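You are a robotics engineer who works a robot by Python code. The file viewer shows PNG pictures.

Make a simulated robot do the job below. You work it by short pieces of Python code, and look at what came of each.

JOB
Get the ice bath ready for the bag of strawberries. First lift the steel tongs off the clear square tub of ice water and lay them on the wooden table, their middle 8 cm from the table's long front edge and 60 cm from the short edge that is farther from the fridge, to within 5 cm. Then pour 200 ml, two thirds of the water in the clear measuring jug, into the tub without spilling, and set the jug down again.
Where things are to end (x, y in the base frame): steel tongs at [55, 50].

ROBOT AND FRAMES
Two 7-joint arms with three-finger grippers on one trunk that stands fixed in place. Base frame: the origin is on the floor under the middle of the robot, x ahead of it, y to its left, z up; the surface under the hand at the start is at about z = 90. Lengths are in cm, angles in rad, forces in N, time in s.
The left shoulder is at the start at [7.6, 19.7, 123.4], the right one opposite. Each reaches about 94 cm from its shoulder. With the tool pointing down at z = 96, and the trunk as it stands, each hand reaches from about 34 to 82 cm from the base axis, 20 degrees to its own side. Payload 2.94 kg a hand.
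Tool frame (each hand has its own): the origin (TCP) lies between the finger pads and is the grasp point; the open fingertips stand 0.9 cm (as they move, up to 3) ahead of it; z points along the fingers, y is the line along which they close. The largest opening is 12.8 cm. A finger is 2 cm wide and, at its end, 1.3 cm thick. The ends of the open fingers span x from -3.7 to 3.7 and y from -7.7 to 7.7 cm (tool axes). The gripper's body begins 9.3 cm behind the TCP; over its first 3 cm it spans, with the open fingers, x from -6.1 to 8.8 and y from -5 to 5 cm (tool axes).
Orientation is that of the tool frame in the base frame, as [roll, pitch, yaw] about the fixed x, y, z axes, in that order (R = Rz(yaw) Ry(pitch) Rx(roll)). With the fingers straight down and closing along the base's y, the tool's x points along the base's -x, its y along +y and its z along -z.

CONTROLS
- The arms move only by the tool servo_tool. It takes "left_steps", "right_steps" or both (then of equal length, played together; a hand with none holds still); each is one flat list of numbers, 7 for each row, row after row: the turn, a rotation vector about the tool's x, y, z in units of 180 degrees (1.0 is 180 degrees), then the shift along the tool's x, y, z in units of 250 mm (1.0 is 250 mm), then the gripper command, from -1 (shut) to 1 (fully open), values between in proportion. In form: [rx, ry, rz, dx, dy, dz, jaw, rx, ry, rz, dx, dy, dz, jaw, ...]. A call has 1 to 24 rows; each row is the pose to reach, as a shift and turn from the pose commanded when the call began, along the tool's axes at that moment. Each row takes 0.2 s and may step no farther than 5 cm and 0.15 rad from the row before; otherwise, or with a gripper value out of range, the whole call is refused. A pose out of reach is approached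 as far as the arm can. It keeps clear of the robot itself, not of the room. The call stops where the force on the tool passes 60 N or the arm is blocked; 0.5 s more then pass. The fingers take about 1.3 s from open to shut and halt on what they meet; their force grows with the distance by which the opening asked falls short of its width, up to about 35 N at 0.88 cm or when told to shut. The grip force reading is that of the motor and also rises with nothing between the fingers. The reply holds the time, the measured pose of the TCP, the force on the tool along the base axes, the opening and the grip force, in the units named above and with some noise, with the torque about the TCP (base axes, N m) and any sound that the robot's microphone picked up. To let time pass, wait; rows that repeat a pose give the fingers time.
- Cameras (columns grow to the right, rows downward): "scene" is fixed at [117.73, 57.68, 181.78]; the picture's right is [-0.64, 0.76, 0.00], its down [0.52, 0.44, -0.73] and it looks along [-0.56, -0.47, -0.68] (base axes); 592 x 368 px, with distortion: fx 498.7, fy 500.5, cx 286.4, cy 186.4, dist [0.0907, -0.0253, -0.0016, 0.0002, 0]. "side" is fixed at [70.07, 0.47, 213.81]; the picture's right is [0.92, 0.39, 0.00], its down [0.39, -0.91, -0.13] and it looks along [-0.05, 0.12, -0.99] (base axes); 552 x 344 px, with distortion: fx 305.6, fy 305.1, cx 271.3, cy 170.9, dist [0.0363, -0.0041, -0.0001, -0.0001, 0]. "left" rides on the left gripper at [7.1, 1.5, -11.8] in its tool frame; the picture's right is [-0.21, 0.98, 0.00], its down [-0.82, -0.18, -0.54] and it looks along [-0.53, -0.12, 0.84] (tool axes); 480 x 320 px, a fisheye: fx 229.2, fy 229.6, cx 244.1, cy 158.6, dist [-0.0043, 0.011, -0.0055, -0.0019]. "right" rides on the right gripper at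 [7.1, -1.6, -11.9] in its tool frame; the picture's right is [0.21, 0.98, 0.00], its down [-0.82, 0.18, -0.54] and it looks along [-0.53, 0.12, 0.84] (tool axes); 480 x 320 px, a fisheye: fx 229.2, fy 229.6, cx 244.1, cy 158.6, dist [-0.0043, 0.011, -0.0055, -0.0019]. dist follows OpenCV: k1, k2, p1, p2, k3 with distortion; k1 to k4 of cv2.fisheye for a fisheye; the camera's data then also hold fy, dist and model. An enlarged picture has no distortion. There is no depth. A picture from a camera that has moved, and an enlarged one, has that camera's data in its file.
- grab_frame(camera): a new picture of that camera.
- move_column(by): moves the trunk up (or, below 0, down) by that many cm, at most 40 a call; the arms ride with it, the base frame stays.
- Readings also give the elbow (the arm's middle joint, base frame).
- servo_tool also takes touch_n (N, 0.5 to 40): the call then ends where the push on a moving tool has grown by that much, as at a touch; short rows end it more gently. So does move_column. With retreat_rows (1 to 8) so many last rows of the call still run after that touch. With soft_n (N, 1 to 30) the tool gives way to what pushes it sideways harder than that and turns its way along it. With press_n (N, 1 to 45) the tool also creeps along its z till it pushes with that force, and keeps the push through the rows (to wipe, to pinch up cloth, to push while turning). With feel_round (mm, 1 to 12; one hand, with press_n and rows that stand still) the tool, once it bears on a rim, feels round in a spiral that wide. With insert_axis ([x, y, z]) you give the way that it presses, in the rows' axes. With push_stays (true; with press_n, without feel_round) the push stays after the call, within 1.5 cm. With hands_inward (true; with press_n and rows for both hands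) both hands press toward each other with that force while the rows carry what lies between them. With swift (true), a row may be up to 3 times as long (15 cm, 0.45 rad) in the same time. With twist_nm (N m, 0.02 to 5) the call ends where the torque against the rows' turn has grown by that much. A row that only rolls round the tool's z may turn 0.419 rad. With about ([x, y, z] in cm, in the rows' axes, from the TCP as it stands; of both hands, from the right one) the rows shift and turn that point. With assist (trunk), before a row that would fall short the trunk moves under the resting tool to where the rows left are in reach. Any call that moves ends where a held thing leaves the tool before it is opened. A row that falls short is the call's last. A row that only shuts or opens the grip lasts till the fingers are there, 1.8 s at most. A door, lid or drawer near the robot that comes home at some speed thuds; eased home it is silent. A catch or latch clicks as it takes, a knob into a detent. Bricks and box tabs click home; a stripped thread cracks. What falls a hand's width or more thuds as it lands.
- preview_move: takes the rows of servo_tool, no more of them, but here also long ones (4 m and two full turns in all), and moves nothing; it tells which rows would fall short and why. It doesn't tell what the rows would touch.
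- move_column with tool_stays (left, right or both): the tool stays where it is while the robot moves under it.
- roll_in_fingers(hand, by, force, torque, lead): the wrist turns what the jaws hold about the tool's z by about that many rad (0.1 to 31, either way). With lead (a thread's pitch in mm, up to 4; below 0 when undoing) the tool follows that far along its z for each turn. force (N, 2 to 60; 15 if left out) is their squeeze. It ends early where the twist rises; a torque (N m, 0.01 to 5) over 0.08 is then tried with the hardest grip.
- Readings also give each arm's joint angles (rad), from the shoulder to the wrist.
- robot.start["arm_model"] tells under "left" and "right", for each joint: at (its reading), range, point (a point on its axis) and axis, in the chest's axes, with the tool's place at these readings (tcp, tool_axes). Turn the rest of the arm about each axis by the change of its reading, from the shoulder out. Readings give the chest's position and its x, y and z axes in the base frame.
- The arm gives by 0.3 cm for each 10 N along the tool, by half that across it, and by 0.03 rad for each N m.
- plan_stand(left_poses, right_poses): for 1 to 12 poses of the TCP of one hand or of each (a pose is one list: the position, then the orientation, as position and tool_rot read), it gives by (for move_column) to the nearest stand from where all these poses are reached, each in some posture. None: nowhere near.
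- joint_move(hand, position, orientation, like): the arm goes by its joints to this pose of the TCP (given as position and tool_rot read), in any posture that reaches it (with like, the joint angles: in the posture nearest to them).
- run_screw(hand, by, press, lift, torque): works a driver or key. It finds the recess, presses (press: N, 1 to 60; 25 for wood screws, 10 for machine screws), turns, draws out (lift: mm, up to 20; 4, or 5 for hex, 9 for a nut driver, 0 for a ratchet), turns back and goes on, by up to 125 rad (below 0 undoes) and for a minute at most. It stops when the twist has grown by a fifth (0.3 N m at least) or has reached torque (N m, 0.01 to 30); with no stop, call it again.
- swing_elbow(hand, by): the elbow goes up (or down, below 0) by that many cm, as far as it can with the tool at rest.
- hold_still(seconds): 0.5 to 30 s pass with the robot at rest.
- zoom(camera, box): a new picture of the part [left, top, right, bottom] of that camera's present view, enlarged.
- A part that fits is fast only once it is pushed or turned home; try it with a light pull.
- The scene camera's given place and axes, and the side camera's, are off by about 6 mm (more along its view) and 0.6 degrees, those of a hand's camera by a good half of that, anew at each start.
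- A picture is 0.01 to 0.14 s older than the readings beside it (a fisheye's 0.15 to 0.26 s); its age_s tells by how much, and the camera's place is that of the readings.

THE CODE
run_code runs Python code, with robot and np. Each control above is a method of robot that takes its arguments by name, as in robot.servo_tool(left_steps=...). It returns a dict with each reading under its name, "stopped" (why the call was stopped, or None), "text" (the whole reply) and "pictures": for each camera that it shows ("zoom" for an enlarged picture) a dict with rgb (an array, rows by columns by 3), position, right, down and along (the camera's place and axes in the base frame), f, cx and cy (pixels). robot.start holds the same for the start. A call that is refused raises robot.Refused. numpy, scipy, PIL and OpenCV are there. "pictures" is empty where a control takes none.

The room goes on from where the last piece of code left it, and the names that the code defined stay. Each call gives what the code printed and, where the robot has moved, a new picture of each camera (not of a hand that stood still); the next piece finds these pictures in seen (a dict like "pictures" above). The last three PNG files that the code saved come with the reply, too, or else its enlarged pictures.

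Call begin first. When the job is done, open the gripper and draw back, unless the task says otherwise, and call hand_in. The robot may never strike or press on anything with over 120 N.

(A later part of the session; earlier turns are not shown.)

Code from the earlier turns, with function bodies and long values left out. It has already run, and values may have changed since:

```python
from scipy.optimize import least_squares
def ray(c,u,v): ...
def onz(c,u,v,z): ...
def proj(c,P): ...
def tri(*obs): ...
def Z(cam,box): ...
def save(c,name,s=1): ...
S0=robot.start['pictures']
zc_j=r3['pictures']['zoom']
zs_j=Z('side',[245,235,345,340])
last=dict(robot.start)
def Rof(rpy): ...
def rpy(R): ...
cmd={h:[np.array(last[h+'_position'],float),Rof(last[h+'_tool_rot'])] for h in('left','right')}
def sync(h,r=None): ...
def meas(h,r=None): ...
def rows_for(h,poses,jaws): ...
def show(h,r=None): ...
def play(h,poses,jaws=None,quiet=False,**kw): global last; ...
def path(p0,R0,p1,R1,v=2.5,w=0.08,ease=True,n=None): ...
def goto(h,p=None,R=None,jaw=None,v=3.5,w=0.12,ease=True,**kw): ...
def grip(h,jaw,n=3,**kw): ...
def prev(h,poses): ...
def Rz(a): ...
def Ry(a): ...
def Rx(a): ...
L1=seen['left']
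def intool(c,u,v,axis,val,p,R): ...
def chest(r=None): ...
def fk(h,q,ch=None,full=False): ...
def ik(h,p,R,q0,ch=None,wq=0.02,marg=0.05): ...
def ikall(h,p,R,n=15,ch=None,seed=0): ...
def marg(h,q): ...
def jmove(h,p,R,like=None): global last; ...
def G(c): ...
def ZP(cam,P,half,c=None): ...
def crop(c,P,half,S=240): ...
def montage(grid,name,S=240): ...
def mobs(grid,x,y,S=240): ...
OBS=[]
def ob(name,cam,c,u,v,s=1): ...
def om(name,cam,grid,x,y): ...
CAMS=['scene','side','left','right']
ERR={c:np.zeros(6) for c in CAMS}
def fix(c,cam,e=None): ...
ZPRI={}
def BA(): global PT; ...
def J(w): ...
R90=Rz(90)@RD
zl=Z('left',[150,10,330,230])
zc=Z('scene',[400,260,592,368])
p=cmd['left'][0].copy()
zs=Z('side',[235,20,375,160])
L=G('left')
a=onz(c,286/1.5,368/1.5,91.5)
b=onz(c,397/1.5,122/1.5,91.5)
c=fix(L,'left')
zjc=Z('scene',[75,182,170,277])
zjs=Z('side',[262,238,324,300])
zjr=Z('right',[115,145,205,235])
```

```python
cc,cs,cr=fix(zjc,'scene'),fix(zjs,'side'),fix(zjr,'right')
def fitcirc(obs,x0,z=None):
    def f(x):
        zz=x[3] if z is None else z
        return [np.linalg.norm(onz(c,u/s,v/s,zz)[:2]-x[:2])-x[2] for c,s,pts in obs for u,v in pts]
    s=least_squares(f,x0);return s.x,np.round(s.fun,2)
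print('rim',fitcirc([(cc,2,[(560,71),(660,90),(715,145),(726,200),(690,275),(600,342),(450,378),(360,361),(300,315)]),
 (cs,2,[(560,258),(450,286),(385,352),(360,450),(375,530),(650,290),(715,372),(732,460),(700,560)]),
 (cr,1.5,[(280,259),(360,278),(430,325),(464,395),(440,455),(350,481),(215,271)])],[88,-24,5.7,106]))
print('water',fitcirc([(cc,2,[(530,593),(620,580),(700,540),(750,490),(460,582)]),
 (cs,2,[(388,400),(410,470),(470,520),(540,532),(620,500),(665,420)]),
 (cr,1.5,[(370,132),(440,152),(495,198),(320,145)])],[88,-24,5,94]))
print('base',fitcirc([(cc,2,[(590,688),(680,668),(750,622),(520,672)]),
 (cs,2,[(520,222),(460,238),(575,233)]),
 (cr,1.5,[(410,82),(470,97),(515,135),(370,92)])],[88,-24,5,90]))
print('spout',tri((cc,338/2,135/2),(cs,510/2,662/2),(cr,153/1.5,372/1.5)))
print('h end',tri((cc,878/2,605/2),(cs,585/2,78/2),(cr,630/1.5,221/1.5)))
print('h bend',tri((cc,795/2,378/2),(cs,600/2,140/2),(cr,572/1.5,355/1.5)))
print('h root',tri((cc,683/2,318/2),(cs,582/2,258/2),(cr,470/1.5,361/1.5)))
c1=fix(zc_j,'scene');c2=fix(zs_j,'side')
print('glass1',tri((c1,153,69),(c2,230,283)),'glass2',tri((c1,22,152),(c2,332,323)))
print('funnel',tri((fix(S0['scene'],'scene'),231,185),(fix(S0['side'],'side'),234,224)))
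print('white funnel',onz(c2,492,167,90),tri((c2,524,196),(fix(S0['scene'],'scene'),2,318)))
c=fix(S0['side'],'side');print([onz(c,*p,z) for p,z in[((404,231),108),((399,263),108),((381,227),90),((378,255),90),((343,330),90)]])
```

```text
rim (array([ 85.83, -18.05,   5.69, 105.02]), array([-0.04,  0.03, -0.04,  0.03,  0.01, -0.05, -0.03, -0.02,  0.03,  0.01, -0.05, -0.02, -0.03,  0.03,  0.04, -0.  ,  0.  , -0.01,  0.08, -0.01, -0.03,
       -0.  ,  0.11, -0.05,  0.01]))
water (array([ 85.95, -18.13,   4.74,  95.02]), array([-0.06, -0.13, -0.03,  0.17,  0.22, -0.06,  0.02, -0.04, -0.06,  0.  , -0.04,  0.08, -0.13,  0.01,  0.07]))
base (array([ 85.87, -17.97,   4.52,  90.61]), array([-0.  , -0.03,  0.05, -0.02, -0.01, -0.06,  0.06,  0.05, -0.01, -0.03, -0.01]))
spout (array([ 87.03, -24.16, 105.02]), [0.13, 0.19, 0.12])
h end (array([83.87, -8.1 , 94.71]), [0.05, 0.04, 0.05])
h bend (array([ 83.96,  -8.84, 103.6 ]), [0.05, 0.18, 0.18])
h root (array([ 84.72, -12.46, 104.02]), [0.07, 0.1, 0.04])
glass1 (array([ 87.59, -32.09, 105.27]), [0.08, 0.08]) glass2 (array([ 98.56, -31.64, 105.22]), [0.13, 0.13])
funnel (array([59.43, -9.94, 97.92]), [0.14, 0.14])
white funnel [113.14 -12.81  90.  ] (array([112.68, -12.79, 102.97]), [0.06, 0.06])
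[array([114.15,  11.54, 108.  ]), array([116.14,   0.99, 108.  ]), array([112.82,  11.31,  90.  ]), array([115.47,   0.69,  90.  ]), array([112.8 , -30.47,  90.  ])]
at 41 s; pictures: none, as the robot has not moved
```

```python
p,R=meas('left');c=fix(L,'left')
print('finger',[intool(c,u/2,v/2,0,3.8,p,R) for u,v in[(657,137),(700,140),(748,158),(776,160),(848,210),(884,215)]])
print('thumb',[intool(c,u/2,v/2,0,1.1,p,R) for u,v in[(284,302),(218,360),(200,370),(162,445),(140,455)]])
# liquid model
gx,gy,gz=np.meshgrid(np.arange(-6.5,6.5,.1),np.arange(-6.5,6.5,.1),np.arange(.45,15,.1),indexing='ij')
def rin(z): return 4.36+(z-0.4)*(5.6-4.36)/14.6
ins=np.hypot(gx,gy)<rin(gz);X,Zz=gx[ins],gz[ins]
for z in(2,2.1,5): print(z,(Zz<z).sum()*.001)
def vol(th,lip=(6.15,15.)):
    t=np.radians(th);return ((Zz*np.cos(t)-X*np.sin(t))<lip[1]*np.cos(t)-lip[0]*np.sin(t)).sum()*.001
for th in range(56,82,2): print(th,round(vol(th)),round(vol(th,(5.6,15))))
JC=np.array([85.85,-18.03,90.]);HAZ=101.3
def Rside(phi,pit,up=True):
    R0=np.array([[0,0,1.],[0,-1,0],[1,0,0]]) if up else np.array([[0,0,1.],[0,1,0],[-1,0,0]])
    return Rz(phi)@Ry(pit)@R0
for up in(True,False):
    for q in ikall('right',JC+[0,0,9],Rside(16,25,up),14): print(up,q,round(marg('right',q),2),fk('right',q,full=True)[2][3])
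```

```text
finger [array([3.8 , 6.15, 0.67]), array([ 3.8 ,  7.1 , -0.24]), array([ 3.8 ,  7.43, -2.34]), array([ 3.8 ,  8.01, -2.7 ]), array([ 3.8 ,  7.65, -5.79]), array([ 3.8 ,  8.27, -6.16])]
thumb [array([ 1.1 , -6.34,  0.4 ]), array([ 1.1 , -7.62, -2.47]), array([ 1.1 , -8.17, -2.84]), array([ 1.1 , -7.68, -5.97]), array([ 1.1 , -8.39, -6.3 ])]
2 98.528
2.1 104.889
5 300.01800000000003
56 398 459
58 354 416
60 311 373
62 269 331
64 230 289
66 192 250
68 157 212
70 124 177
72 94 143
74 68 112
76 44 84
78 24 58
80 9 36
True [ 1.26  0.92 -0.79  1.35 -2.56  0.52  0.67] 0.3 [ 35.59 -40.23 110.79]
True [ 1.4   1.01 -1.07  1.35 -2.64  0.43  0.96] 0.22 [ 36.74 -41.16 115.26]
True [ 2.1   0.93 -2.33  1.35  2.71  0.4   2.73] 0.15 [ 42.11 -33.65 131.77]
True [ 1.19  0.02  0.63  1.34  0.27 -1.02  2.48] 0.42 [ 34.33 -14.79  98.73]
True [ 1.32  0.96 -0.91  1.35  0.56 -0.48 -2.35] 0.65 [ 36.08 -40.77 112.74]
True [ 1.23  0.89 -0.73  1.34  0.6  -0.54 -2.54] 0.46 [ 35.33 -39.82 109.69]
True [ 1.1   0.68 -0.33  1.34  0.6  -0.69 -2.93] 0.07 [ 33.92 -35.43 103.18]
True [ 1.3   0.95 -0.88  1.35  0.56 -0.49 -2.38] 0.62 [ 35.97 -40.67 112.3 ]
True [ 1.25  0.91 -0.76  1.35 -2.55  0.52  0.64] 0.31 [ 35.48 -40.07 110.34]
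True [ 1.06  0.39  0.07  1.33 -2.65  0.85 -0.17] 0.22 [ 33.27 -27.54  98.47]
True [ 2.18  0.02  2.52  1.34  2.74  0.94 -2.  ] 0.05 [ 43.15  -5.81 127.13]
True [ 1.85  1.05 -1.85  1.35 -0.05 -0.33 -1.13] 0.71 [ 40.03 -38.69 126.17]
True [ 1.52  1.05 -1.29  1.35  0.39 -0.39 -1.93] 1.08 [ 37.64 -41.14 118.5 ]
True [ 1.15  0.1   0.5   1.34 -2.81  0.99 -0.55] 0.05 [ 33.88 -17.69  97.92]
False [ 1.1   0.67 -0.32  1.34  0.59 -0.69  0.2 ] 1.07 [ 33.89 -35.26 103.03]
False [ 1.8   1.06 -1.77  1.35  0.02 -0.33  1.89] 0.79 [ 39.68 -39.25 125.14]
False [ 2.09 -0.07  2.32  1.35  2.81  0.99  1.29] 0.05 [ 42.3   -3.87 123.67]
False [ 1.41  1.01 -1.08  1.35 -2.65  0.43 -2.16] 0.22 [ 36.8  -41.18 115.48]
False [ 1.06  0.48 -0.04  1.33  0.53 -0.81 -0.06] 0.88 [ 33.35 -30.12  99.49]
False [ 1.59 -0.22  1.41  1.36 -0.02 -1.08 -1.22] 0.18 [ 37.77  -4.23 108.15]
False [ 1.27  0.93 -0.81  1.35 -2.56  0.51 -2.45] 0.3 [ 35.69 -40.36 111.18]
False [ 1.1   0.69 -0.35  1.34  0.6  -0.68  0.23] 1.09 [ 33.99 -35.76 103.52]
False [ 1.09  0.66 -0.3   1.34 -2.55  0.7  -2.95] 0.05 [ 33.85 -35.02 102.8 ]
False [ 2.03 -0.12  2.19  1.35 -0.28 -1.01 -1.75] 0.28 [ 41.68  -3.05 121.35]
False [ 1.41  1.01 -1.1   1.35  0.49 -0.43  0.99] 1.16 [ 36.86 -41.19 115.68]
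False [ 1.06  0.49 -0.06  1.33  0.54 -0.8  -0.04] 0.89 [ 33.36 -30.42  99.64]
False [ 1.09  0.66 -0.3   1.34 -2.55  0.7  -2.95] 0.05 [ 33.85 -35.02 102.8 ]
at 41 s; pictures: none, as the robot has not moved
```

```python
TUB=np.array([72.3,34.7,109.]);LIP=np.array([6.25,0,15.]);SAZ=HAZ-180
c=fix(zs,'side');print([onz(c,u/1.5,v/1.5,109) for u,v in[(362,342),(490,285),(548,422),(415,472)]])
def jugpose(s,th,lip): 
    Rj=Rz(s)@Ry(th);return np.array(lip,float)-Rj@LIP,Rj
def mkrel(p,R,jp=JC,Rj=Rz(SAZ)): return Rj.T@(p-jp),Rj.T@R
def toolfrom(jp,Rj,rel): return jp+Rj@rel[0],Rj@rel[1]
def chain(h,poses,q,ch=None):
    out=[]
    for p,R in poses:
        q,e=ik(h,p,R,q,ch,marg=0.1);out.append((q,e))
    return out
for up,q0 in((True,[1.52,1.05,-1.29,1.35,0.39,-0.39,-1.93]),(False,[1.41,1.01,-1.1,1.35,0.49,-0.43,0.99])):
  for s in(-60,-45,-30,-10):
    Rg_=Rside(16,25,up);rel=mkrel(JC+[0,0,9],Rg_)
    P=[toolfrom(JC+[0,0,z],Rz(SAZ),rel) for z in(0,10,20)]
    a=jugpose(SAZ,0,JC+[0,0,21]+Rz(SAZ)@LIP);b=jugpose(s,0,[71,35,126])
    for t in(.33,.66,1): P.append(toolfrom(a[0]+(b[0]-a[0])*t,Rz(SAZ+(s-SAZ)*t),rel))
    for th,z in((20,125),(40,121),(60,117),(80,115)): P.append(toolfrom(*jugpose(s,th,[71,35,z]),rel))
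    o=chain('right',P,np.array(q0))
    print(up,s,'err',np.array([e for q,e in o]),'marg',np.array([marg('right',q) for q,e in o]))
    print('   ',o[5][0],o[-1][0],P[-1][0],fk('right',o[-1][0],full=True)[2][[3,5]].ravel())
```

```text
[array([ 63.12,  34.66, 109.  ]), array([ 72.2 ,  44.62, 109.  ]), array([ 82.17,  34.33, 109.  ]), array([ 72.48,  25.02, 109.  ])]
True -60 err [0. 0. 0. 0. 0. 0. 0. 0. 0. 0.] marg [1.08 0.91 0.68 0.88 0.94 0.55 0.56 0.55 0.51 0.44]
    [ 2.18  0.15 -1.35  1.12  0.69 -0.9  -1.92] [ 1.58  0.04 -0.73  1.22  0.26 -0.43 -1.22] [ 67.5   41.06 120.11] [ 40.25  -7.64 109.98  53.99  21.46 120.13]
True -45 err [0. 0. 0. 0. 0. 0. 0. 0. 0. 0.] marg [1.08 0.91 0.68 0.86 0.92 0.68 0.69 0.67 0.65 0.64]
    [ 2.13  0.28 -1.34  1.24  0.85 -0.68 -2.18] [ 1.72  0.24 -0.99  1.19  1.26 -0.17 -1.85] [ 66.05  39.95 120.11] [ 43.74 -12.68 115.56  58.08  17.52 120.13]
True -30 err [0. 0. 0. 0. 0. 0. 0. 0. 0. 0.] marg [1.08 0.91 0.68 0.73 0.67 0.29 0.23 0.2  0.15 0.16]
    [ 2.11  0.38 -1.35  1.24  1.31 -0.47 -2.71] [ 1.66  0.18 -0.75  1.03  2.08 -0.56 -2.84] [ 64.94  38.5  120.11] [ 42.81 -11.4  113.46  63.04  14.77 120.12]
True -10 err [0.   0.   0.   0.   0.92 6.61 7.32 6.47 4.89 2.75] marg [1.08 0.91 0.68 0.45 0.1  0.1  0.1  0.1  0.1  0.1 ]
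    [ 2.2   0.5  -1.58  1.41  1.57 -0.19 -2.9 ] [ 1.64 -0.09 -0.03  0.81  1.57 -1.27 -2.9 ] [ 64.11  36.21 120.11] [ 39.91  -4.47 112.26  67.76  12.25 121.4 ]
False -60 err [0. 0. 0. 0. 0. 0. 0. 0. 0. 0.] marg [1.16 1.07 1.05 0.88 0.98 0.53 0.54 0.52 0.48 0.41]
    [ 2.12  0.13 -1.25  1.12  0.64 -0.95  1.15] [ 1.56  0.01 -0.68  1.22  0.29 -0.45  1.82] [ 67.5   41.06 120.11] [ 39.56  -6.98 109.1   54.    21.46 120.12]
False -45 err [0. 0. 0. 0. 0. 0. 0. 0. 0. 0.] marg [1.16 1.07 1.05 0.88 0.94 0.66 0.65 0.63 0.6  0.58]
    [ 2.05  0.26 -1.22  1.24  0.8  -0.75  0.87] [ 1.65  0.18 -0.84  1.19  1.26 -0.28  1.14] [ 66.05  39.95 120.11] [ 42.62 -11.57 112.8   58.08  17.52 120.11]
False -30 err [0. 0. 0. 0. 0. 0. 0. 0. 0. 0.] marg [1.16 1.07 1.05 0.89 0.94 0.76 0.73 0.68 0.62 0.55]
    [ 2.03  0.35 -1.23  1.24  1.24 -0.55  0.38] [ 1.64  0.15 -0.69  1.03  1.99 -0.59  0.33] [ 64.94  38.5  120.11] [ 42.39 -10.85 112.66  63.05  14.77 120.11]
False -10 err [0. 0. 0. 0. 0. 0. 0. 0. 0. 0.] marg [1.16 1.07 1.05 0.92 1.02 0.76 0.67 0.52 0.39 0.26]
    [ 1.98  0.36 -1.13  1.06  2.03 -0.68 -0.6 ] [ 1.87  0.09 -0.84  0.46  2.6  -1.14 -0.14] [ 64.11  36.21 120.11] [ 42.91  -6.24 120.18  70.44  13.27 120.11]
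at 41 s; pictures: none, as the robot has not moved
```

```python
r=goto('left',[34,60,122],R90,v=3.5);print(r['left_joint angles'])
PHI,PIT=17,24
Rj_g=Rside(PHI,PIT);zt=Rj_g[:,2];print(zt)
pre=np.array([68,-22,122.])
q1,e=ik('right',pre,Rj_g,np.array([1.52,1.05,-1.29,1.35,0.39,-0.39,-1.93]));print(q1,e)
q0=np.array(last['right_joint angles'])
for s in np.linspace(0,1,7):
    P,R,pts=fk('right',q0+(q1-q0)*s,full=True);print(P,R[:,2],pts[3],pts[5])
```

```text
t 43.1 left p [33.99, 59.96, 121.9] rot [-3.141, 0.0, -1.572] F [0.3, 0.1, -0.1] T [0.0, 0.0, -0.02] w 12.8 gf 0.1 stop None
[2.262, 2.25, -1.504, 1.656, -1.361, 1.943, -1.658]
[ 0.87  0.27 -0.41]
[ 1.74  1.68 -1.18  2.12  0.87 -0.66 -2.08] 2.49109888827059e-05
[ 48.75   0.36 135.56] [ 0.  0. -1.] [ 39.63 -28.05 143.53] [ 48.73   0.32 159.36]
[ 45.67   5.68 134.39] [-0.24  0.46 -0.86] [ 39.15 -33.28 140.55] [ 51.34  -5.22 154.78]
[ 45.23   8.87 138.45] [-0.32  0.82 -0.48] [ 37.57 -38.19 137.79] [ 52.75 -10.59 149.89]
[ 50.48   7.93 143.35] [-0.11  0.99 -0.07] [ 34.99 -42.62 135.47] [ 52.98 -15.69 144.93]
[ 59.96   1.79 143.45] [0.33 0.93 0.14] [ 31.56 -46.45 133.76] [ 52.05 -20.41 140.12]
[ 67.99  -8.98 135.66] [0.75 0.66 0.  ] [ 27.49 -49.56 132.79] [ 50.09 -24.66 135.65]
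[ 68. -22. 122.] [ 0.87  0.27 -0.41] [ 23.02 -51.86 132.66] [ 47.21 -28.35 131.69]
at 43 s; pictures: scene, left, side
```

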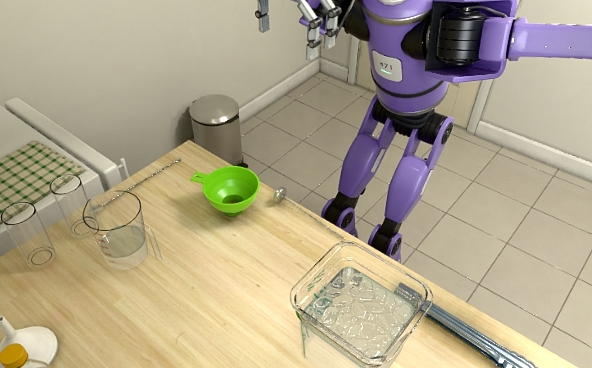

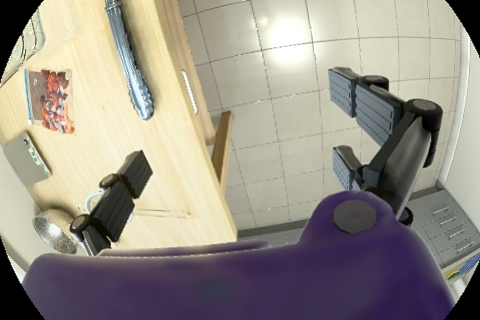

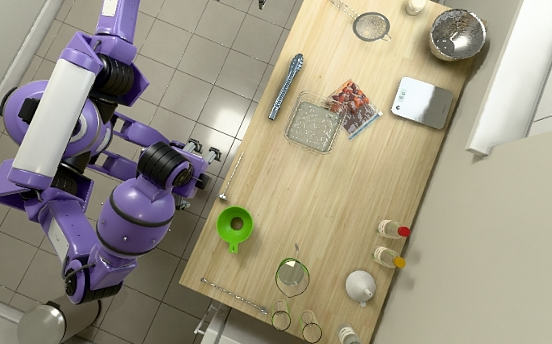

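```python
pre=np.array([72,-22,120.])
q1,e=ik('right',pre,Rj_g,np.array([1.6,1.3,-1.29,1.8,0.6,-0.5,-2.0]));print(q1,e)
r=jmove('right',pre,Rj_g,q1)
def hold(s,h='right'):
    global last
    r=robot.hold_still(seconds=s);last=r
    print('hold',s,'t',r['time_s'],'F',r[h+'_ft_force'],'T',r[h+'_torque'],'p',r[h+'_position'],'rot',r[h+'_tool_rot'],'w',r[h+'_grip_width'])
    for l in r['text'].split('\n'):
        if any(k in l.lower() for k in('sound','heard','micro')): print('  !!',l)
    return r
r=hold(5);print(r['text']);hold(5);hold(10);
R1=G('right');save(R1,'R1.png',2)
```

```text
[ 1.75  1.59 -1.23  1.99  0.83 -0.61 -2.1 ] 1.3660888923389839e-05
t 47.0 right p [72.05, -22.06, 120.07] rot [3.132, -1.153, 0.308] F [-0.6, -0.9, -0.6] T [0.01, -0.02, 0.0] w 12.79 gf 0.0 stop None
[1.733, 1.588, -1.215, 1.991, 0.833, -0.613, -2.105] [4.4, 0.06, 124.05]
hold 5 t 52.0 F [-0.1, 0.0, -0.4] T [0.03, 0.0, 0.01] p [72.06, -22.03, 120.12] rot [3.133, -1.151, 0.309] w 12.79
time_s: 52.0
left_position: [34.03, 59.97, 121.88]
left_tool_rot: [3.141, 0.0, -1.572]
left_ft_force: [1.1, 1.0, 0.8]
left_mean force: [-0.04, -0.01, 0.07]
left_torque: [-0.03, -0.01, -0.05]
left_grip_width: 12.8
left_gripper_force: 0.0
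left_joint angles: [2.248, 2.248, -1.494, 1.653, -1.356, 1.939, -1.658]
left_elbow: [3.2, 54.47, 132.79]
right_position: [72.06, -22.03, 120.12]
right_tool_rot: [3.133, -1.151, 0.309]
right_ft_force: [-0.1, 0.0, -0.4]
right_mean force: [-0.01, 0.03, 0.0]
right_torque: [0.03, 0.0, 0.01]
right_grip_width: 12.79
right_gripper_force: 0.1
right_joint angles: [1.735, 1.588, -1.216, 1.991, 0.834, -0.614, -2.107]
right_elbow: [26.06, -50.7, 131.33]
trunk travel left (down, up): [-45.0, 9.7]
chest position: [4.4, 0.07, 124.05]
chest axes: [[0.9098, 0.0, -0.415], [0.0, 1.0, 0.0], [0.415, 0.0, 0.9098]]
hold 5 t 57.0 F [-0.2, 0.7, 0.2] T [0.04, 0.05, -0.03] p [72.06, -22.03, 120.12] rot [3.131, -1.152, 0.31] w 12.79
hold 10 t 67.0 F [0.4, -0.5, 0.3] T [0.01, 0.01, 0.03] p [72.06, -22.03, 120.12] rot [3.129, -1.152, 0.312] w 12.79
at 67 s; pictures: scene, right, side, R1.png
```

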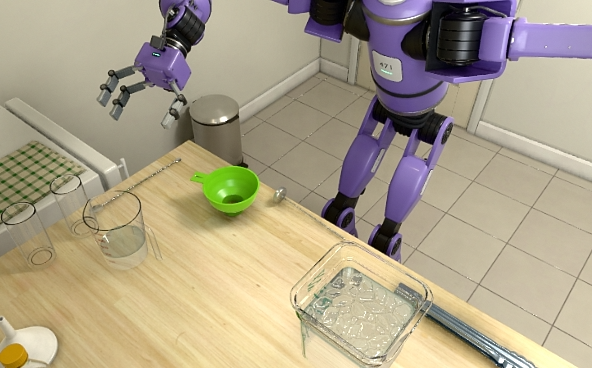

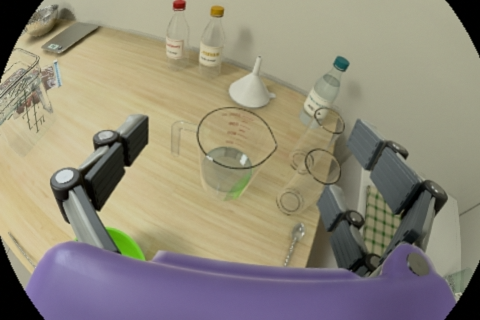

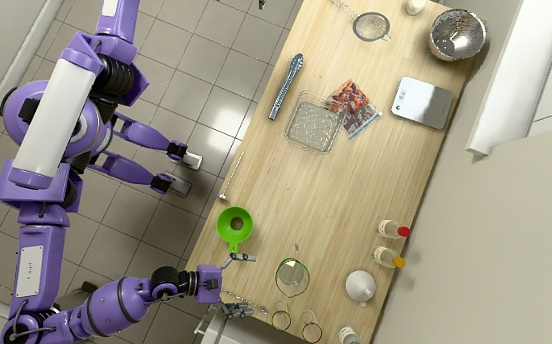

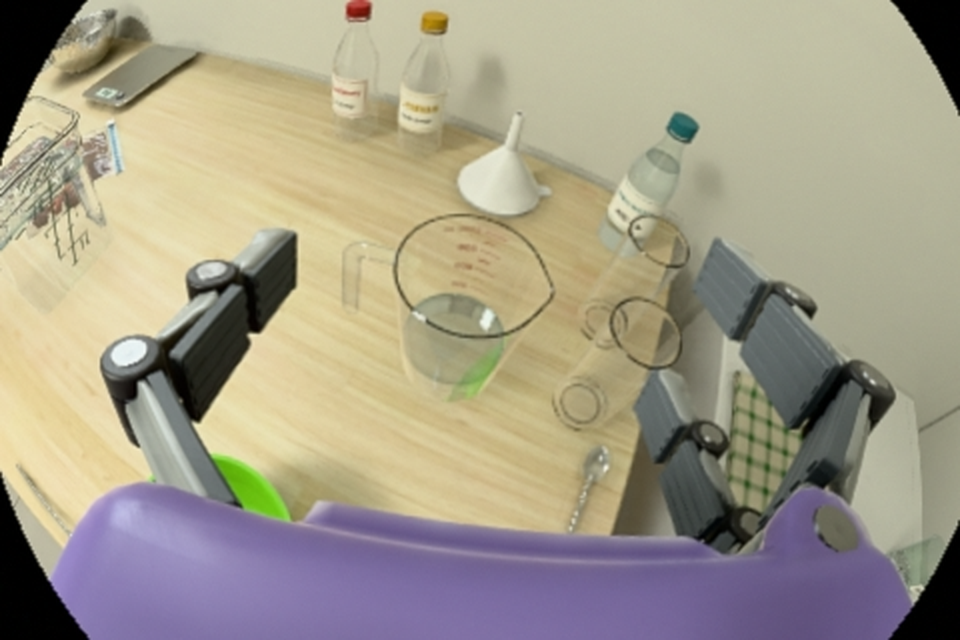

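```python
def hold(s,h='right'):
    global last
    r=robot.hold_still(seconds=s);last=r
    print('hold',s,'t',r['time_s'],'meanF',r[h+'_mean force'],'T',r[h+'_torque'],'p',r[h+'_position'],'rot',r[h+'_tool_rot'],'w',r[h+'_grip_width'])
    for l in r['text'].split('\n'):
        if any(k in l.lower() for k in('sound','heard','micro')): print('  !!',l)
    return r
PHI,PIT=17,20
Rj_g=Rz(PHI)@Rx(4.6)@Rside(0,PIT);zt=Rj_g[:,2];print(Rj_g)
Pg=JC+[0,0,8.3]+0.2*zt-0.1*Rj_g[:,1]
r=goto('right',Pg-9*zt+[0,0,8],Rj_g,v=2.5)
r=goto('right',Pg-9*zt,Rj_g,v=1.5,touch_n=5)
print(r['right_joint angles'],r['right_elbow'])
hold(8)
zr=Z('right',[130,40,370,280]);save(zr,'zr.png',2)
zs=Z('side',[200,225,340,335]);save(zs,'zs.png',1.5)
zc=Z('scene',[50,110,250,290]);save(zc,'zc.png',1.5)
```

```text
[[ 0.35  0.29  0.89]
 [ 0.03 -0.95  0.3 ]
 [ 0.94 -0.08 -0.34]]
t 69.1 right p [78.12, -20.62, 109.3] rot [-2.912, -1.216, 0.087] F [-0.7, 0.2, -0.2] T [0.01, 0.0, -0.01] w 12.79 gf 0.1 stop None
t 72.9 right p [77.98, -20.75, 101.22] rot [-2.916, -1.214, 0.084] F [0.1, -0.1, 0.6] T [-0.03, -0.03, 0.0] w 12.79 gf 0.0 stop None
[1.265, 1.251, -1.037, 1.705, 0.171, -0.426, -1.738] [30.71, -47.94, 117.23]
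hold 8 t 80.9 meanF [0.04, 0.04, -0.05] T [0.03, 0.03, 0.03] p [77.98, -20.76, 101.23] rot [-2.916, -1.214, 0.084] w 12.79
at 81 s; pictures: scene, right, side, zr.png, zs.png, zc.png
```

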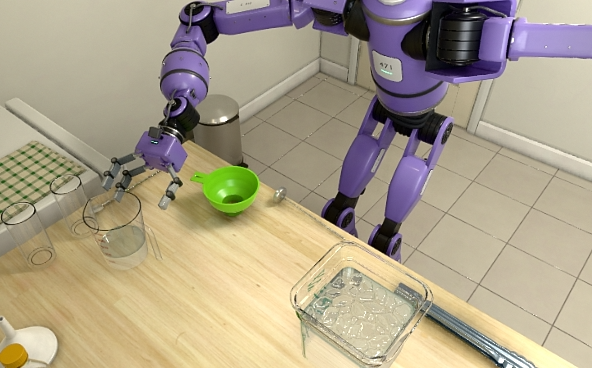

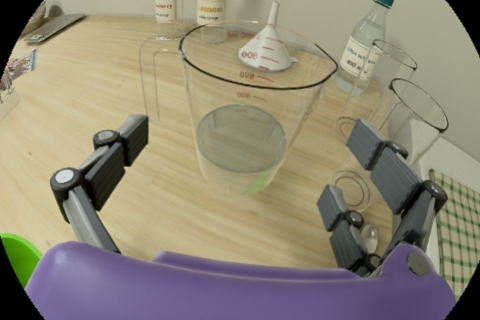

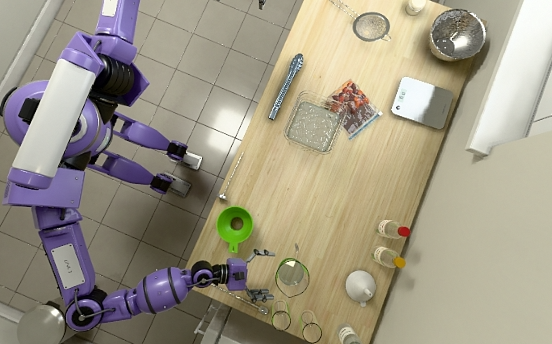

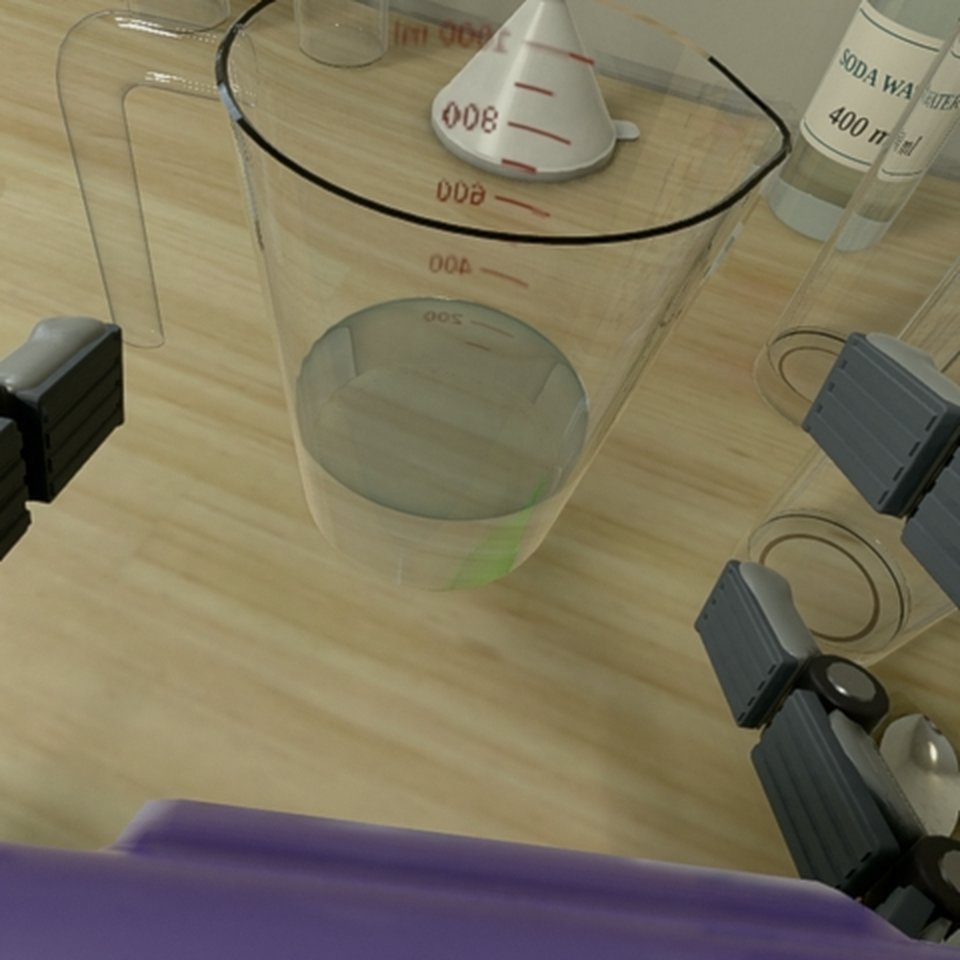

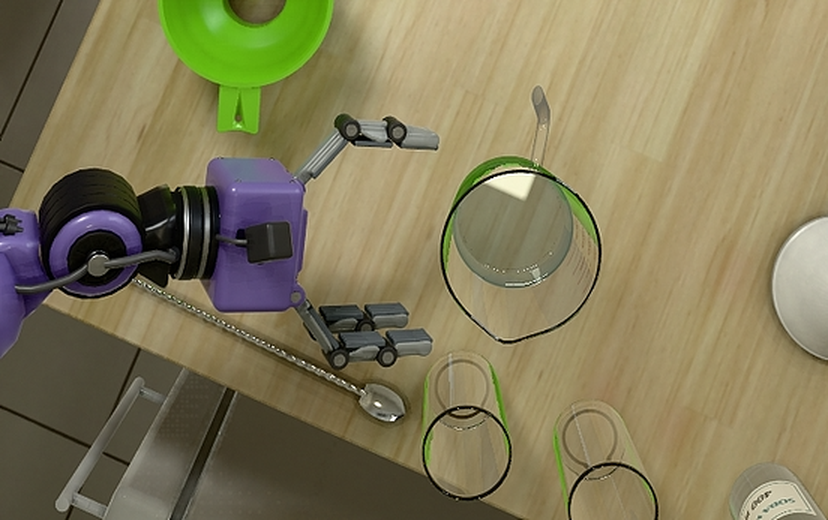

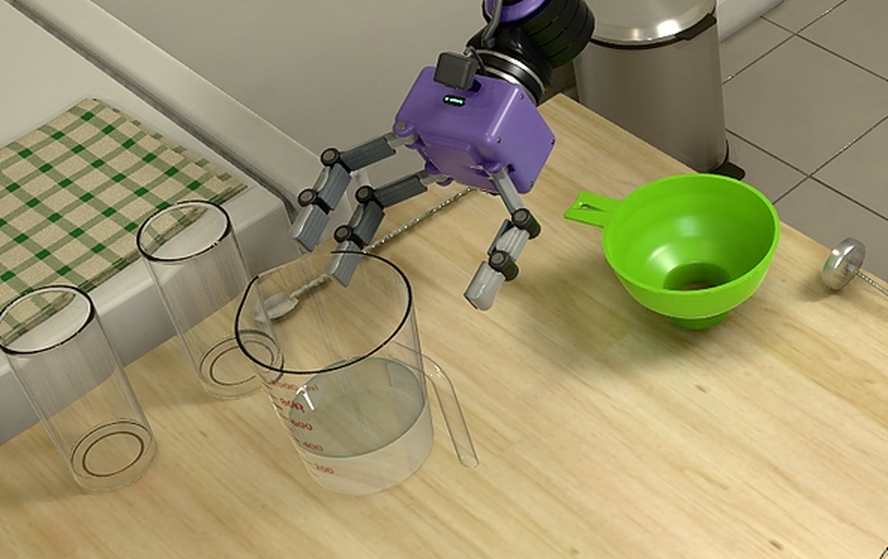

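```python
p,R=meas('right');c=fix(zr,'right');s_=fix(zs,'side');c_=fix(zc,'scene');zr300=zr;p300=(p,R)
print('rim R',fitcirc([(c,2,[(222,75),(250,135),(330,188),(450,228),(570,241),(660,230),(240,22)])],[86,-18,5.7,105]))
print('rim R z',fitcirc([(c,2,[(222,75),(250,135),(330,188),(450,228),(570,241),(660,230),(240,22)])],[86,-18,5.7],105.))
print('rim S',fitcirc([(s_,1.5,[(442,255),(465,195),(520,170),(580,195),(601,255),(580,312)])],[86,-18,5.7],105.))
print('water R',fitcirc([(c,2,[(297,405),(330,330),(430,297),(520,318),(575,370),(587,420),(550,490),(460,520),(370,497)])],[86,-18,4.7],95.))
print('thumb',intool(c,122/2,325/2,0,1,p,R),intool(c,123/2,420/2,0,-1,p,R),intool(s_,437/1.5,150/1.5,0,1,p,R))
print('fing',intool(c,853/2,335/2,0,3.7,p,R),intool(c,803/2,427/2,0,1.7,p,R),intool(c,730/2,562/2,0,-1.7,p,R),intool(s_,430/1.5,331/1.5,0,3.7,p,R))
for nm,pt in(('thumb',tri((c,122/2,325/2),(s_,437/1.5,150/1.5),(c_,464/1.5,295/1.5))),): print(nm,R.T@(pt[0]-p),pt[1])
print('jug axis in tool',R.T@(JC+[0,0,8.3]-p))
```

```text
rim R (array([ 69.53, -22.32,   0.  , 111.92]), array([-0., -0., -0., -0., -0., -0., -0.]))
rim R z (array([ 84.52, -18.29,   5.37]), array([-0.02,  0.05, -0.01, -0.03, -0.  ,  0.01, -0.  ]))
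rim S (array([ 85.92, -18.  ,   5.77]), array([ 0.01, -0.03,  0.01,  0.06, -0.09,  0.05]))
water R (array([ 85.13, -18.23,   4.65]), array([-0.02, -0.06,  0.01,  0.1 , -0.01, -0.1 , -0.02,  0.09,  0.01]))
thumb [ 1.   -6.57  0.78] [-1.   -6.61  0.81] [ 1.   -6.47  1.37]
fing [3.7  6.04 0.53] [1.7  6.22 0.8 ] [-1.7   6.21  0.75] [3.7  5.85 1.23]
thumb [ 1.03 -6.53  1.16] [0.24, 0.19, 0.13]
jug axis in tool [ 0.07 -0.09  8.83]
at 81 s; pictures: none, as the robot has not moved
```

```python
FIXED={}
def BA():
    global PT
    names=sorted({o[0] for o in OBS})
    x0=[]
    for n in names:
        os_=[(o[2],o[3],o[4]) for o in OBS if o[0]==n]
        x0+=list(FIXED[n]) if n in FIXED else list(tri(*os_)[0])
    def res(x):
        E={c:x[6*i:6*i+6] for i,c in enumerate(CAMS)};P={n:x[24+3*i:27+3*i] for i,n in enumerate(names)};out=[]
        for n,cam,c,u,v in OBS:
            o,d=ray(fix(c,cam,E[cam]),u,v);w=P[n]-o
            out+=list((w-d*(w@d))/(0.1 if cam in('scene','side') else 0.05+0.002*np.linalg.norm(w)))
        for c in CAMS:
            s=np.array([.4,.4,.7,.4,.4,.4]) if c in('scene','side') else np.array([.25,.25,.35,.25,.25,.25])
            out+=list(E[c]/s)
        for n,(z,s) in ZPRI.items(): out.append((P[n][2]-z)/s)
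        for n,X in FIXED.items(): out+=list((P[n]-X)/0.15)
        return np.array(out)
    s=least_squares(res,np.r_[np.concatenate([ERR[c] for c in CAMS]),x0],loss='soft_l1',f_scale=2,max_nfev=25)
    for i,c in enumerate(CAMS): ERR[c]=s.x[6*i:6*i+6];print(c,ERR[c])
    PT={n:s.x[24+3*i:27+3*i] for i,n in enumerate(names)}
    for n in names: print(n,PT[n],FIXED.get(n,''))
    r=res(s.x)[:3*len(OBS)].reshape(-1,3);print([(o[0],o[1],round(float(np.linalg.norm(x)),1)) for o,x in zip(OBS,r) if np.linalg.norm(x)>1.5])
ob('rt1','right',zr,122,325,2);ob('rt1','side',zs,437,150,1.5);ob('rt1','scene',zc,464,295,1.5);FIXED['rt1']=p+R@[1,-6.4,0.9]
ob('rf1','right',zr,853,335,2);ob('rf1','side',zs,430,331,1.5);ob('rf1','scene',zc,300,240,1.5);FIXED['rf1']=p+R@[3.7,6.4,0.9]
ob('rf3','right',zr,730,562,2);ob('rf3','side',zs,406,305,1.5);FIXED['rf3']=p+R@[-1.7,6.4,0.9]
ob('spout','scene',zjc,338,135,2);ob('spout','side',zjs,510,662,2);ob('spout','right',zjr,153,372,1.5);ob('spout','right',zr,787,143,2);ob('spout','right',R1,552,291,2)
ob('hend','scene',zjc,878,608,2);ob('hend','side',zjs,585,78,2);ob('hend','right',zjr,630,220,1.5);ob('hend','right',zr,136,341,2)
ob('wf','scene',S0['scene'],2,318);ob('wf','side',zs_j,524,196);ob('wf','right',R1,519,114,2)
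ob('slider','right',R1,110,124,2)
ZPRI['thermo']=(90.35,0.2);ZPRI['corner']=(89.9,0.3)
BA()
cc,cs,cr,c=fix(zjc,'scene'),fix(zjs,'side'),fix(zjr,'right'),fix(zr,'right')
print('rim',fitcirc([(cc,2,[(560,71),(660,90),(715,145),(726,200),(690,275),(600,342),(450,378),(360,361),(300,315)]),
 (cs,2,[(560,258),(450,286),(385,352),(360,450),(375,530),(650,290),(715,372),(732,460),(700,560)]),
 (cr,1.5,[(280,259),(360,278),(430,325),(464,395),(440,455),(350,481),(215,271)]),(c,2,[(222,75),(250,135),(330,188),(450,228),(570,241),(660,230),(240,22)])],[86,-18,5.7,105]))
print('water',fitcirc([(cc,2,[(530,593),(620,580),(700,540),(750,490),(460,582)]),
 (cs,2,[(388,400),(410,470),(470,520),(540,532),(620,500),(665,420)]),
 (cr,1.5,[(370,132),(440,152),(495,198),(320,145)]),(c,2,[(297,405),(330,330),(430,297),(520,318),(575,370),(587,420),(550,490),(460,520),(370,497)])],[86,-18,5,94]))
```

```text
scene [-0.98  0.65  0.34 -0.66  0.14  0.26]
side [-0.02  0.05 -0.2   0.01 -0.09  0.18]
left [ 0.44  0.29  0.13  0.05  0.06 -0.08]
right [-0.12 -0.05  0.27  0.08 -0.35  0.11]
button [101.6   59.1   91.89] 
corner [ 47.59 -39.68  89.67] 
hend [83.59 -8.2  94.34] 
pinM [ 63.2   17.06 109.86] 
pinP [ 65.76  16.09 110.04] 
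rf1 [ 81.92 -26.33 103.84] [ 81.93 -26.49 103.89]
rf3 [ 79.97 -26.44  98.89] [ 80.05 -26.64  98.83]
rt1 [ 77.35 -14.25 102.4 ] [ 77.27 -14.36 102.36]
slider [96.07 54.58 90.3 ] 
spout [ 86.8  -24.39 104.71] 
tabA [ 61.52 -20.18  97.84] 
tabB [ 64.35 -19.05  98.04] 
th1 [ 57.31  33.71 131.1 ] 
th2 [ 58.92  33.57 130.81] 
thermo [50.01 18.   90.26] 
tip [ 74.85  44.53 110.52] 
wf [112.54 -13.09 102.55] 
[('tip', 'left', 2.0), ('rf1', 'side', 3.3), ('rf3', 'side', 2.7), ('spout', 'scene', 1.6), ('spout', 'side', 1.8), ('spout', 'right', 1.5), ('hend', 'right', 1.8)]
rim (array([ 85.57, -18.24,   5.71, 104.73]), array([-0.  ,  0.03, -0.07, -0.02, -0.05, -0.09, -0.05, -0.01,  0.05, -0.04, -0.1 , -0.05, -0.04,  0.04,  0.  , -0.02,  0.  ,  0.02,  0.02, -0.03,  0.  ,
        0.06,  0.15, -0.08, -0.06,  0.05,  0.13,  0.07,  0.03,  0.02, -0.02,  0.05]))
water (array([ 85.64, -18.24,   4.76,  94.77]), array([-0.04, -0.16, -0.1 ,  0.09,  0.27, -0.05,  0.08,  0.06,  0.04,  0.09, -0.02,  0.07, -0.13,  0.02,  0.05,  0.04,  0.  ,  0.01,  0.02, -0.14, -0.23,
       -0.09,  0.08,  0.04]))
at 81 s; pictures: none, as the robot has not moved
```

```python
JC=np.array([85.6,-18.18,90.])
Pg=JC+[0,0,8.3]+0.2*zt-0.1*Rj_g[:,1]
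r=goto('right',Pg-3*zt,Rj_g,v=0.45,ease=False,touch_n=2.5)
zr=Z('right',[90,0,390,270]);save(zr,'zr.png',1.5)
zs=Z('side',[235,235,335,330]);save(zs,'zs.png',1.5)
zc=Z('scene',[60,150,200,280]);save(zc,'zc.png',1.5)
```

```text
t 83.9 right p [83.11, -18.75, 99.23] rot [-2.913, -1.218, 0.081] F [-0.3, 0.6, 0.0] T [-0.03, 0.02, -0.01] w 12.79 gf 0.0 stop None
at 84 s; pictures: scene, right, side, zr.png, zs.png, zc.png
```

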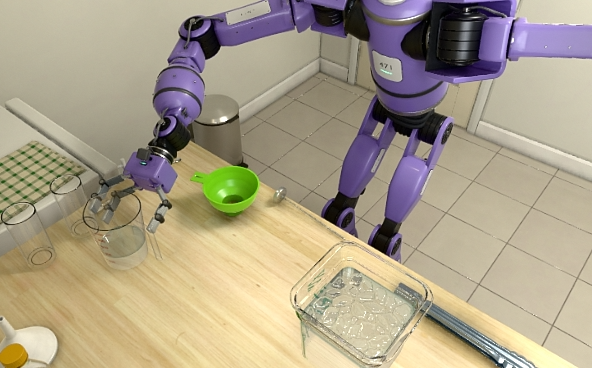

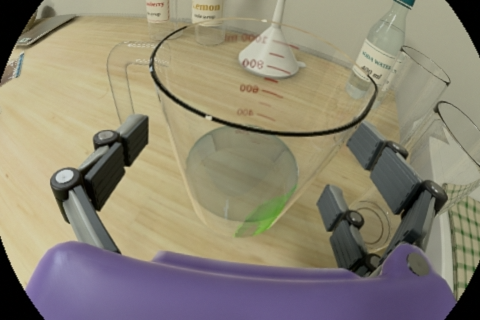

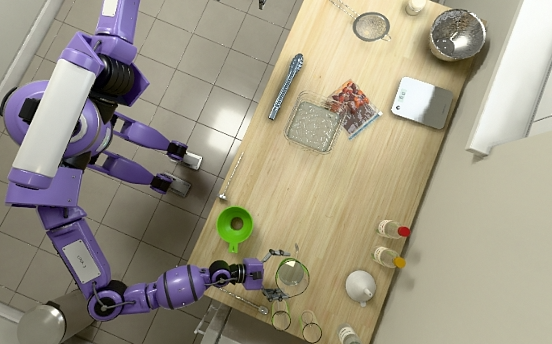

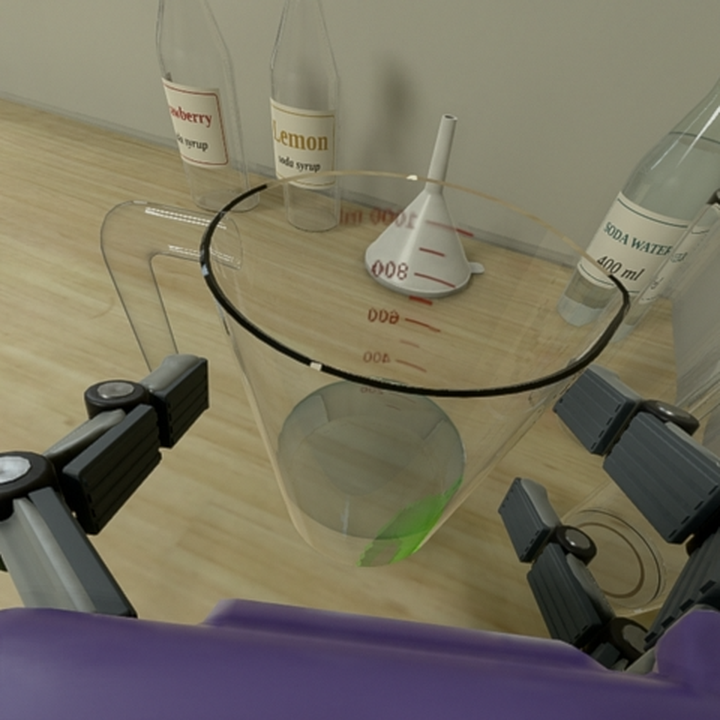

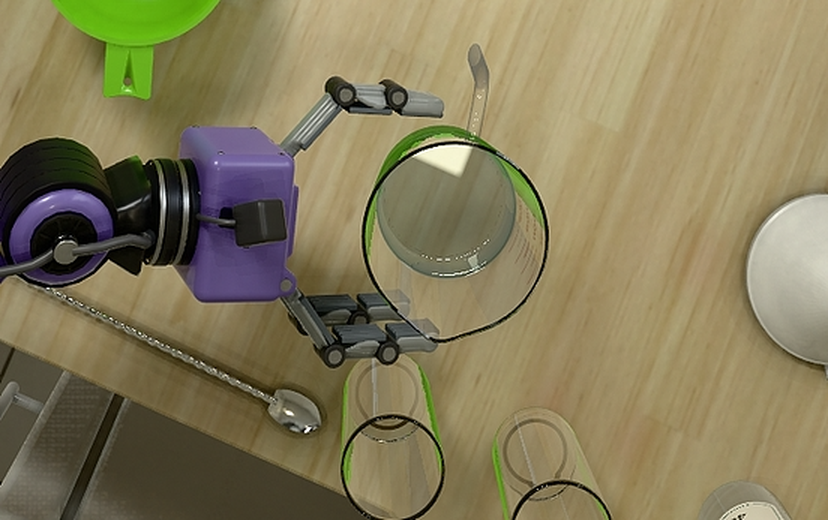

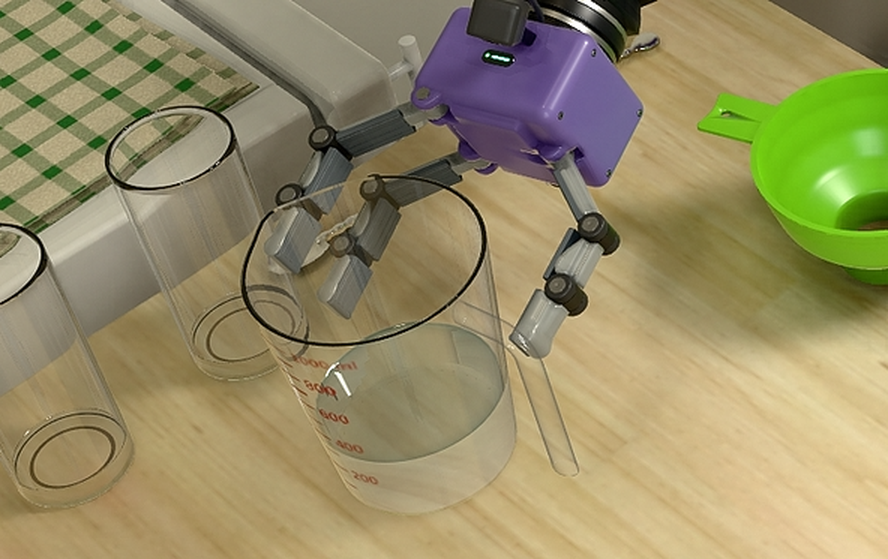

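```python
p,R=meas('right');c=fix(zr,'right')
x,res=fitcirc([(c,1.5,[(204,262),(222,305),(280,348),(360,380),(470,394),(560,376),(225,210),(265,187),(330,174),(412,178)])],[86,-18,5.7],104.75);print(x,res)
print(R.T@(np.r_[x[:2],98.3]-p))
print(intool(c,207/1.5,358/1.5,0,1,p,R),intool(c,554/1.5,411/1.5,0,1.7,p,R),intool(c,518/1.5,478/1.5,0,-1.7,p,R))
r=goto('right',Pg,Rj_g,v=0.35,ease=False,touch_n=2.5)
zr=Z('right',[90,0,390,270]);save(zr,'zr.png',1.5)
zs=Z('side',[235,235,335,330]);save(zs,'zs.png',1.5)
zc=Z('scene',[60,150,200,280]);save(zc,'zc.png',1.5)
```

```text
[ 85.2  -18.26   5.52] [-0.    0.05 -0.01 -0.01 -0.   -0.   -0.02 -0.01 -0.    0.01]
[-0.14  0.22  2.32]
[ 1.   -6.39  0.95] [1.7  6.4  0.76] [-1.7   6.5   0.87]
t 86.1 right p [85.83, -17.99, 98.29] rot [-2.914, -1.214, 0.084] F [0.4, 0.5, -0.7] T [-0.03, -0.01, 0.02] w 12.79 gf 0.0 stop None
at 86 s; pictures: scene, right, side, zr.png, zs.png, zc.png
```

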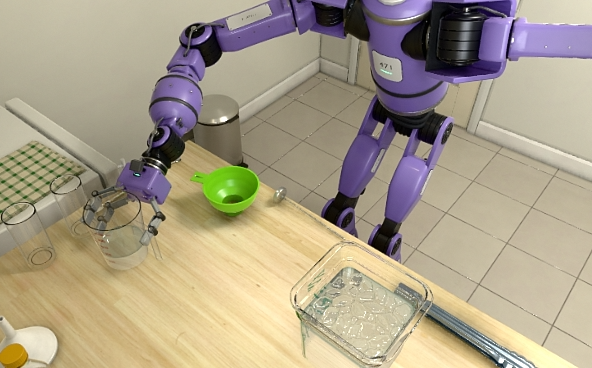

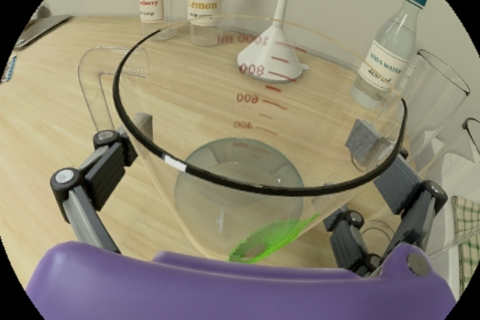

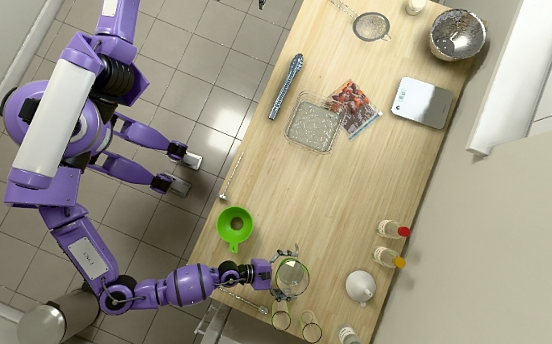

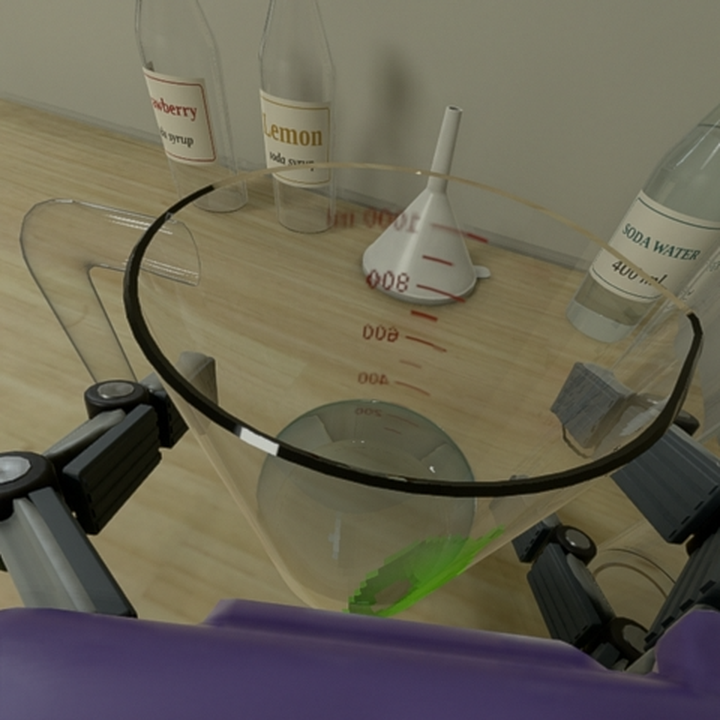

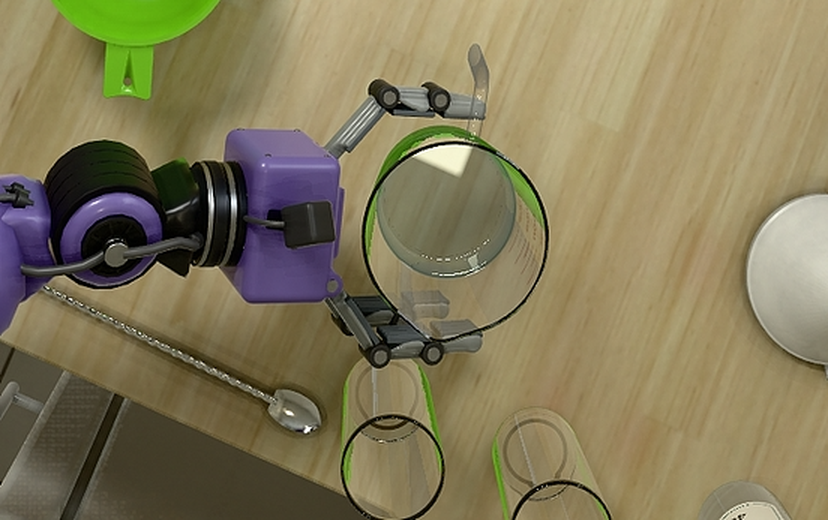

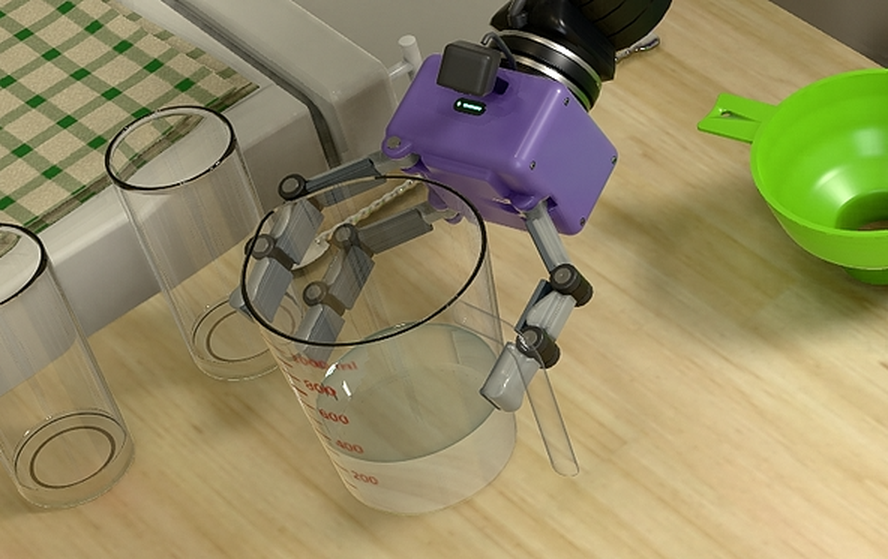

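```python
Pg2=Pg+0.1*Rj_g[:,1]
ws=(12.4,12,11.6,11.2,10.9,10.6,10.3,10.1,10.1)
r=play('right',[(Pg2,Rj_g)]*len(ws),[J(w) for w in ws])
hold(1)
zr=Z('right',[90,0,390,270]);save(zr,'zr.png',1.5)
zs=Z('side',[235,235,335,330]);save(zs,'zs.png',1.5)
zc=Z('scene',[60,150,200,280]);save(zc,'zc.png',1.5)
```

```text
t 88.2 right p [85.76, -18.19, 98.29] rot [-2.918, -1.217, 0.088] F [-0.5, 0.3, 0.9] T [0.02, 0.01, -0.07] w 10.62 gf 20.1 stop None
hold 1 t 89.2 meanF [-0.1, -0.12, -0.02] T [0.03, 0.01, 0.06] p [85.76, -18.19, 98.29] rot [-2.918, -1.217, 0.088] w 10.62
at 89 s; pictures: scene, right, side, zr.png, zs.png, zc.png
```

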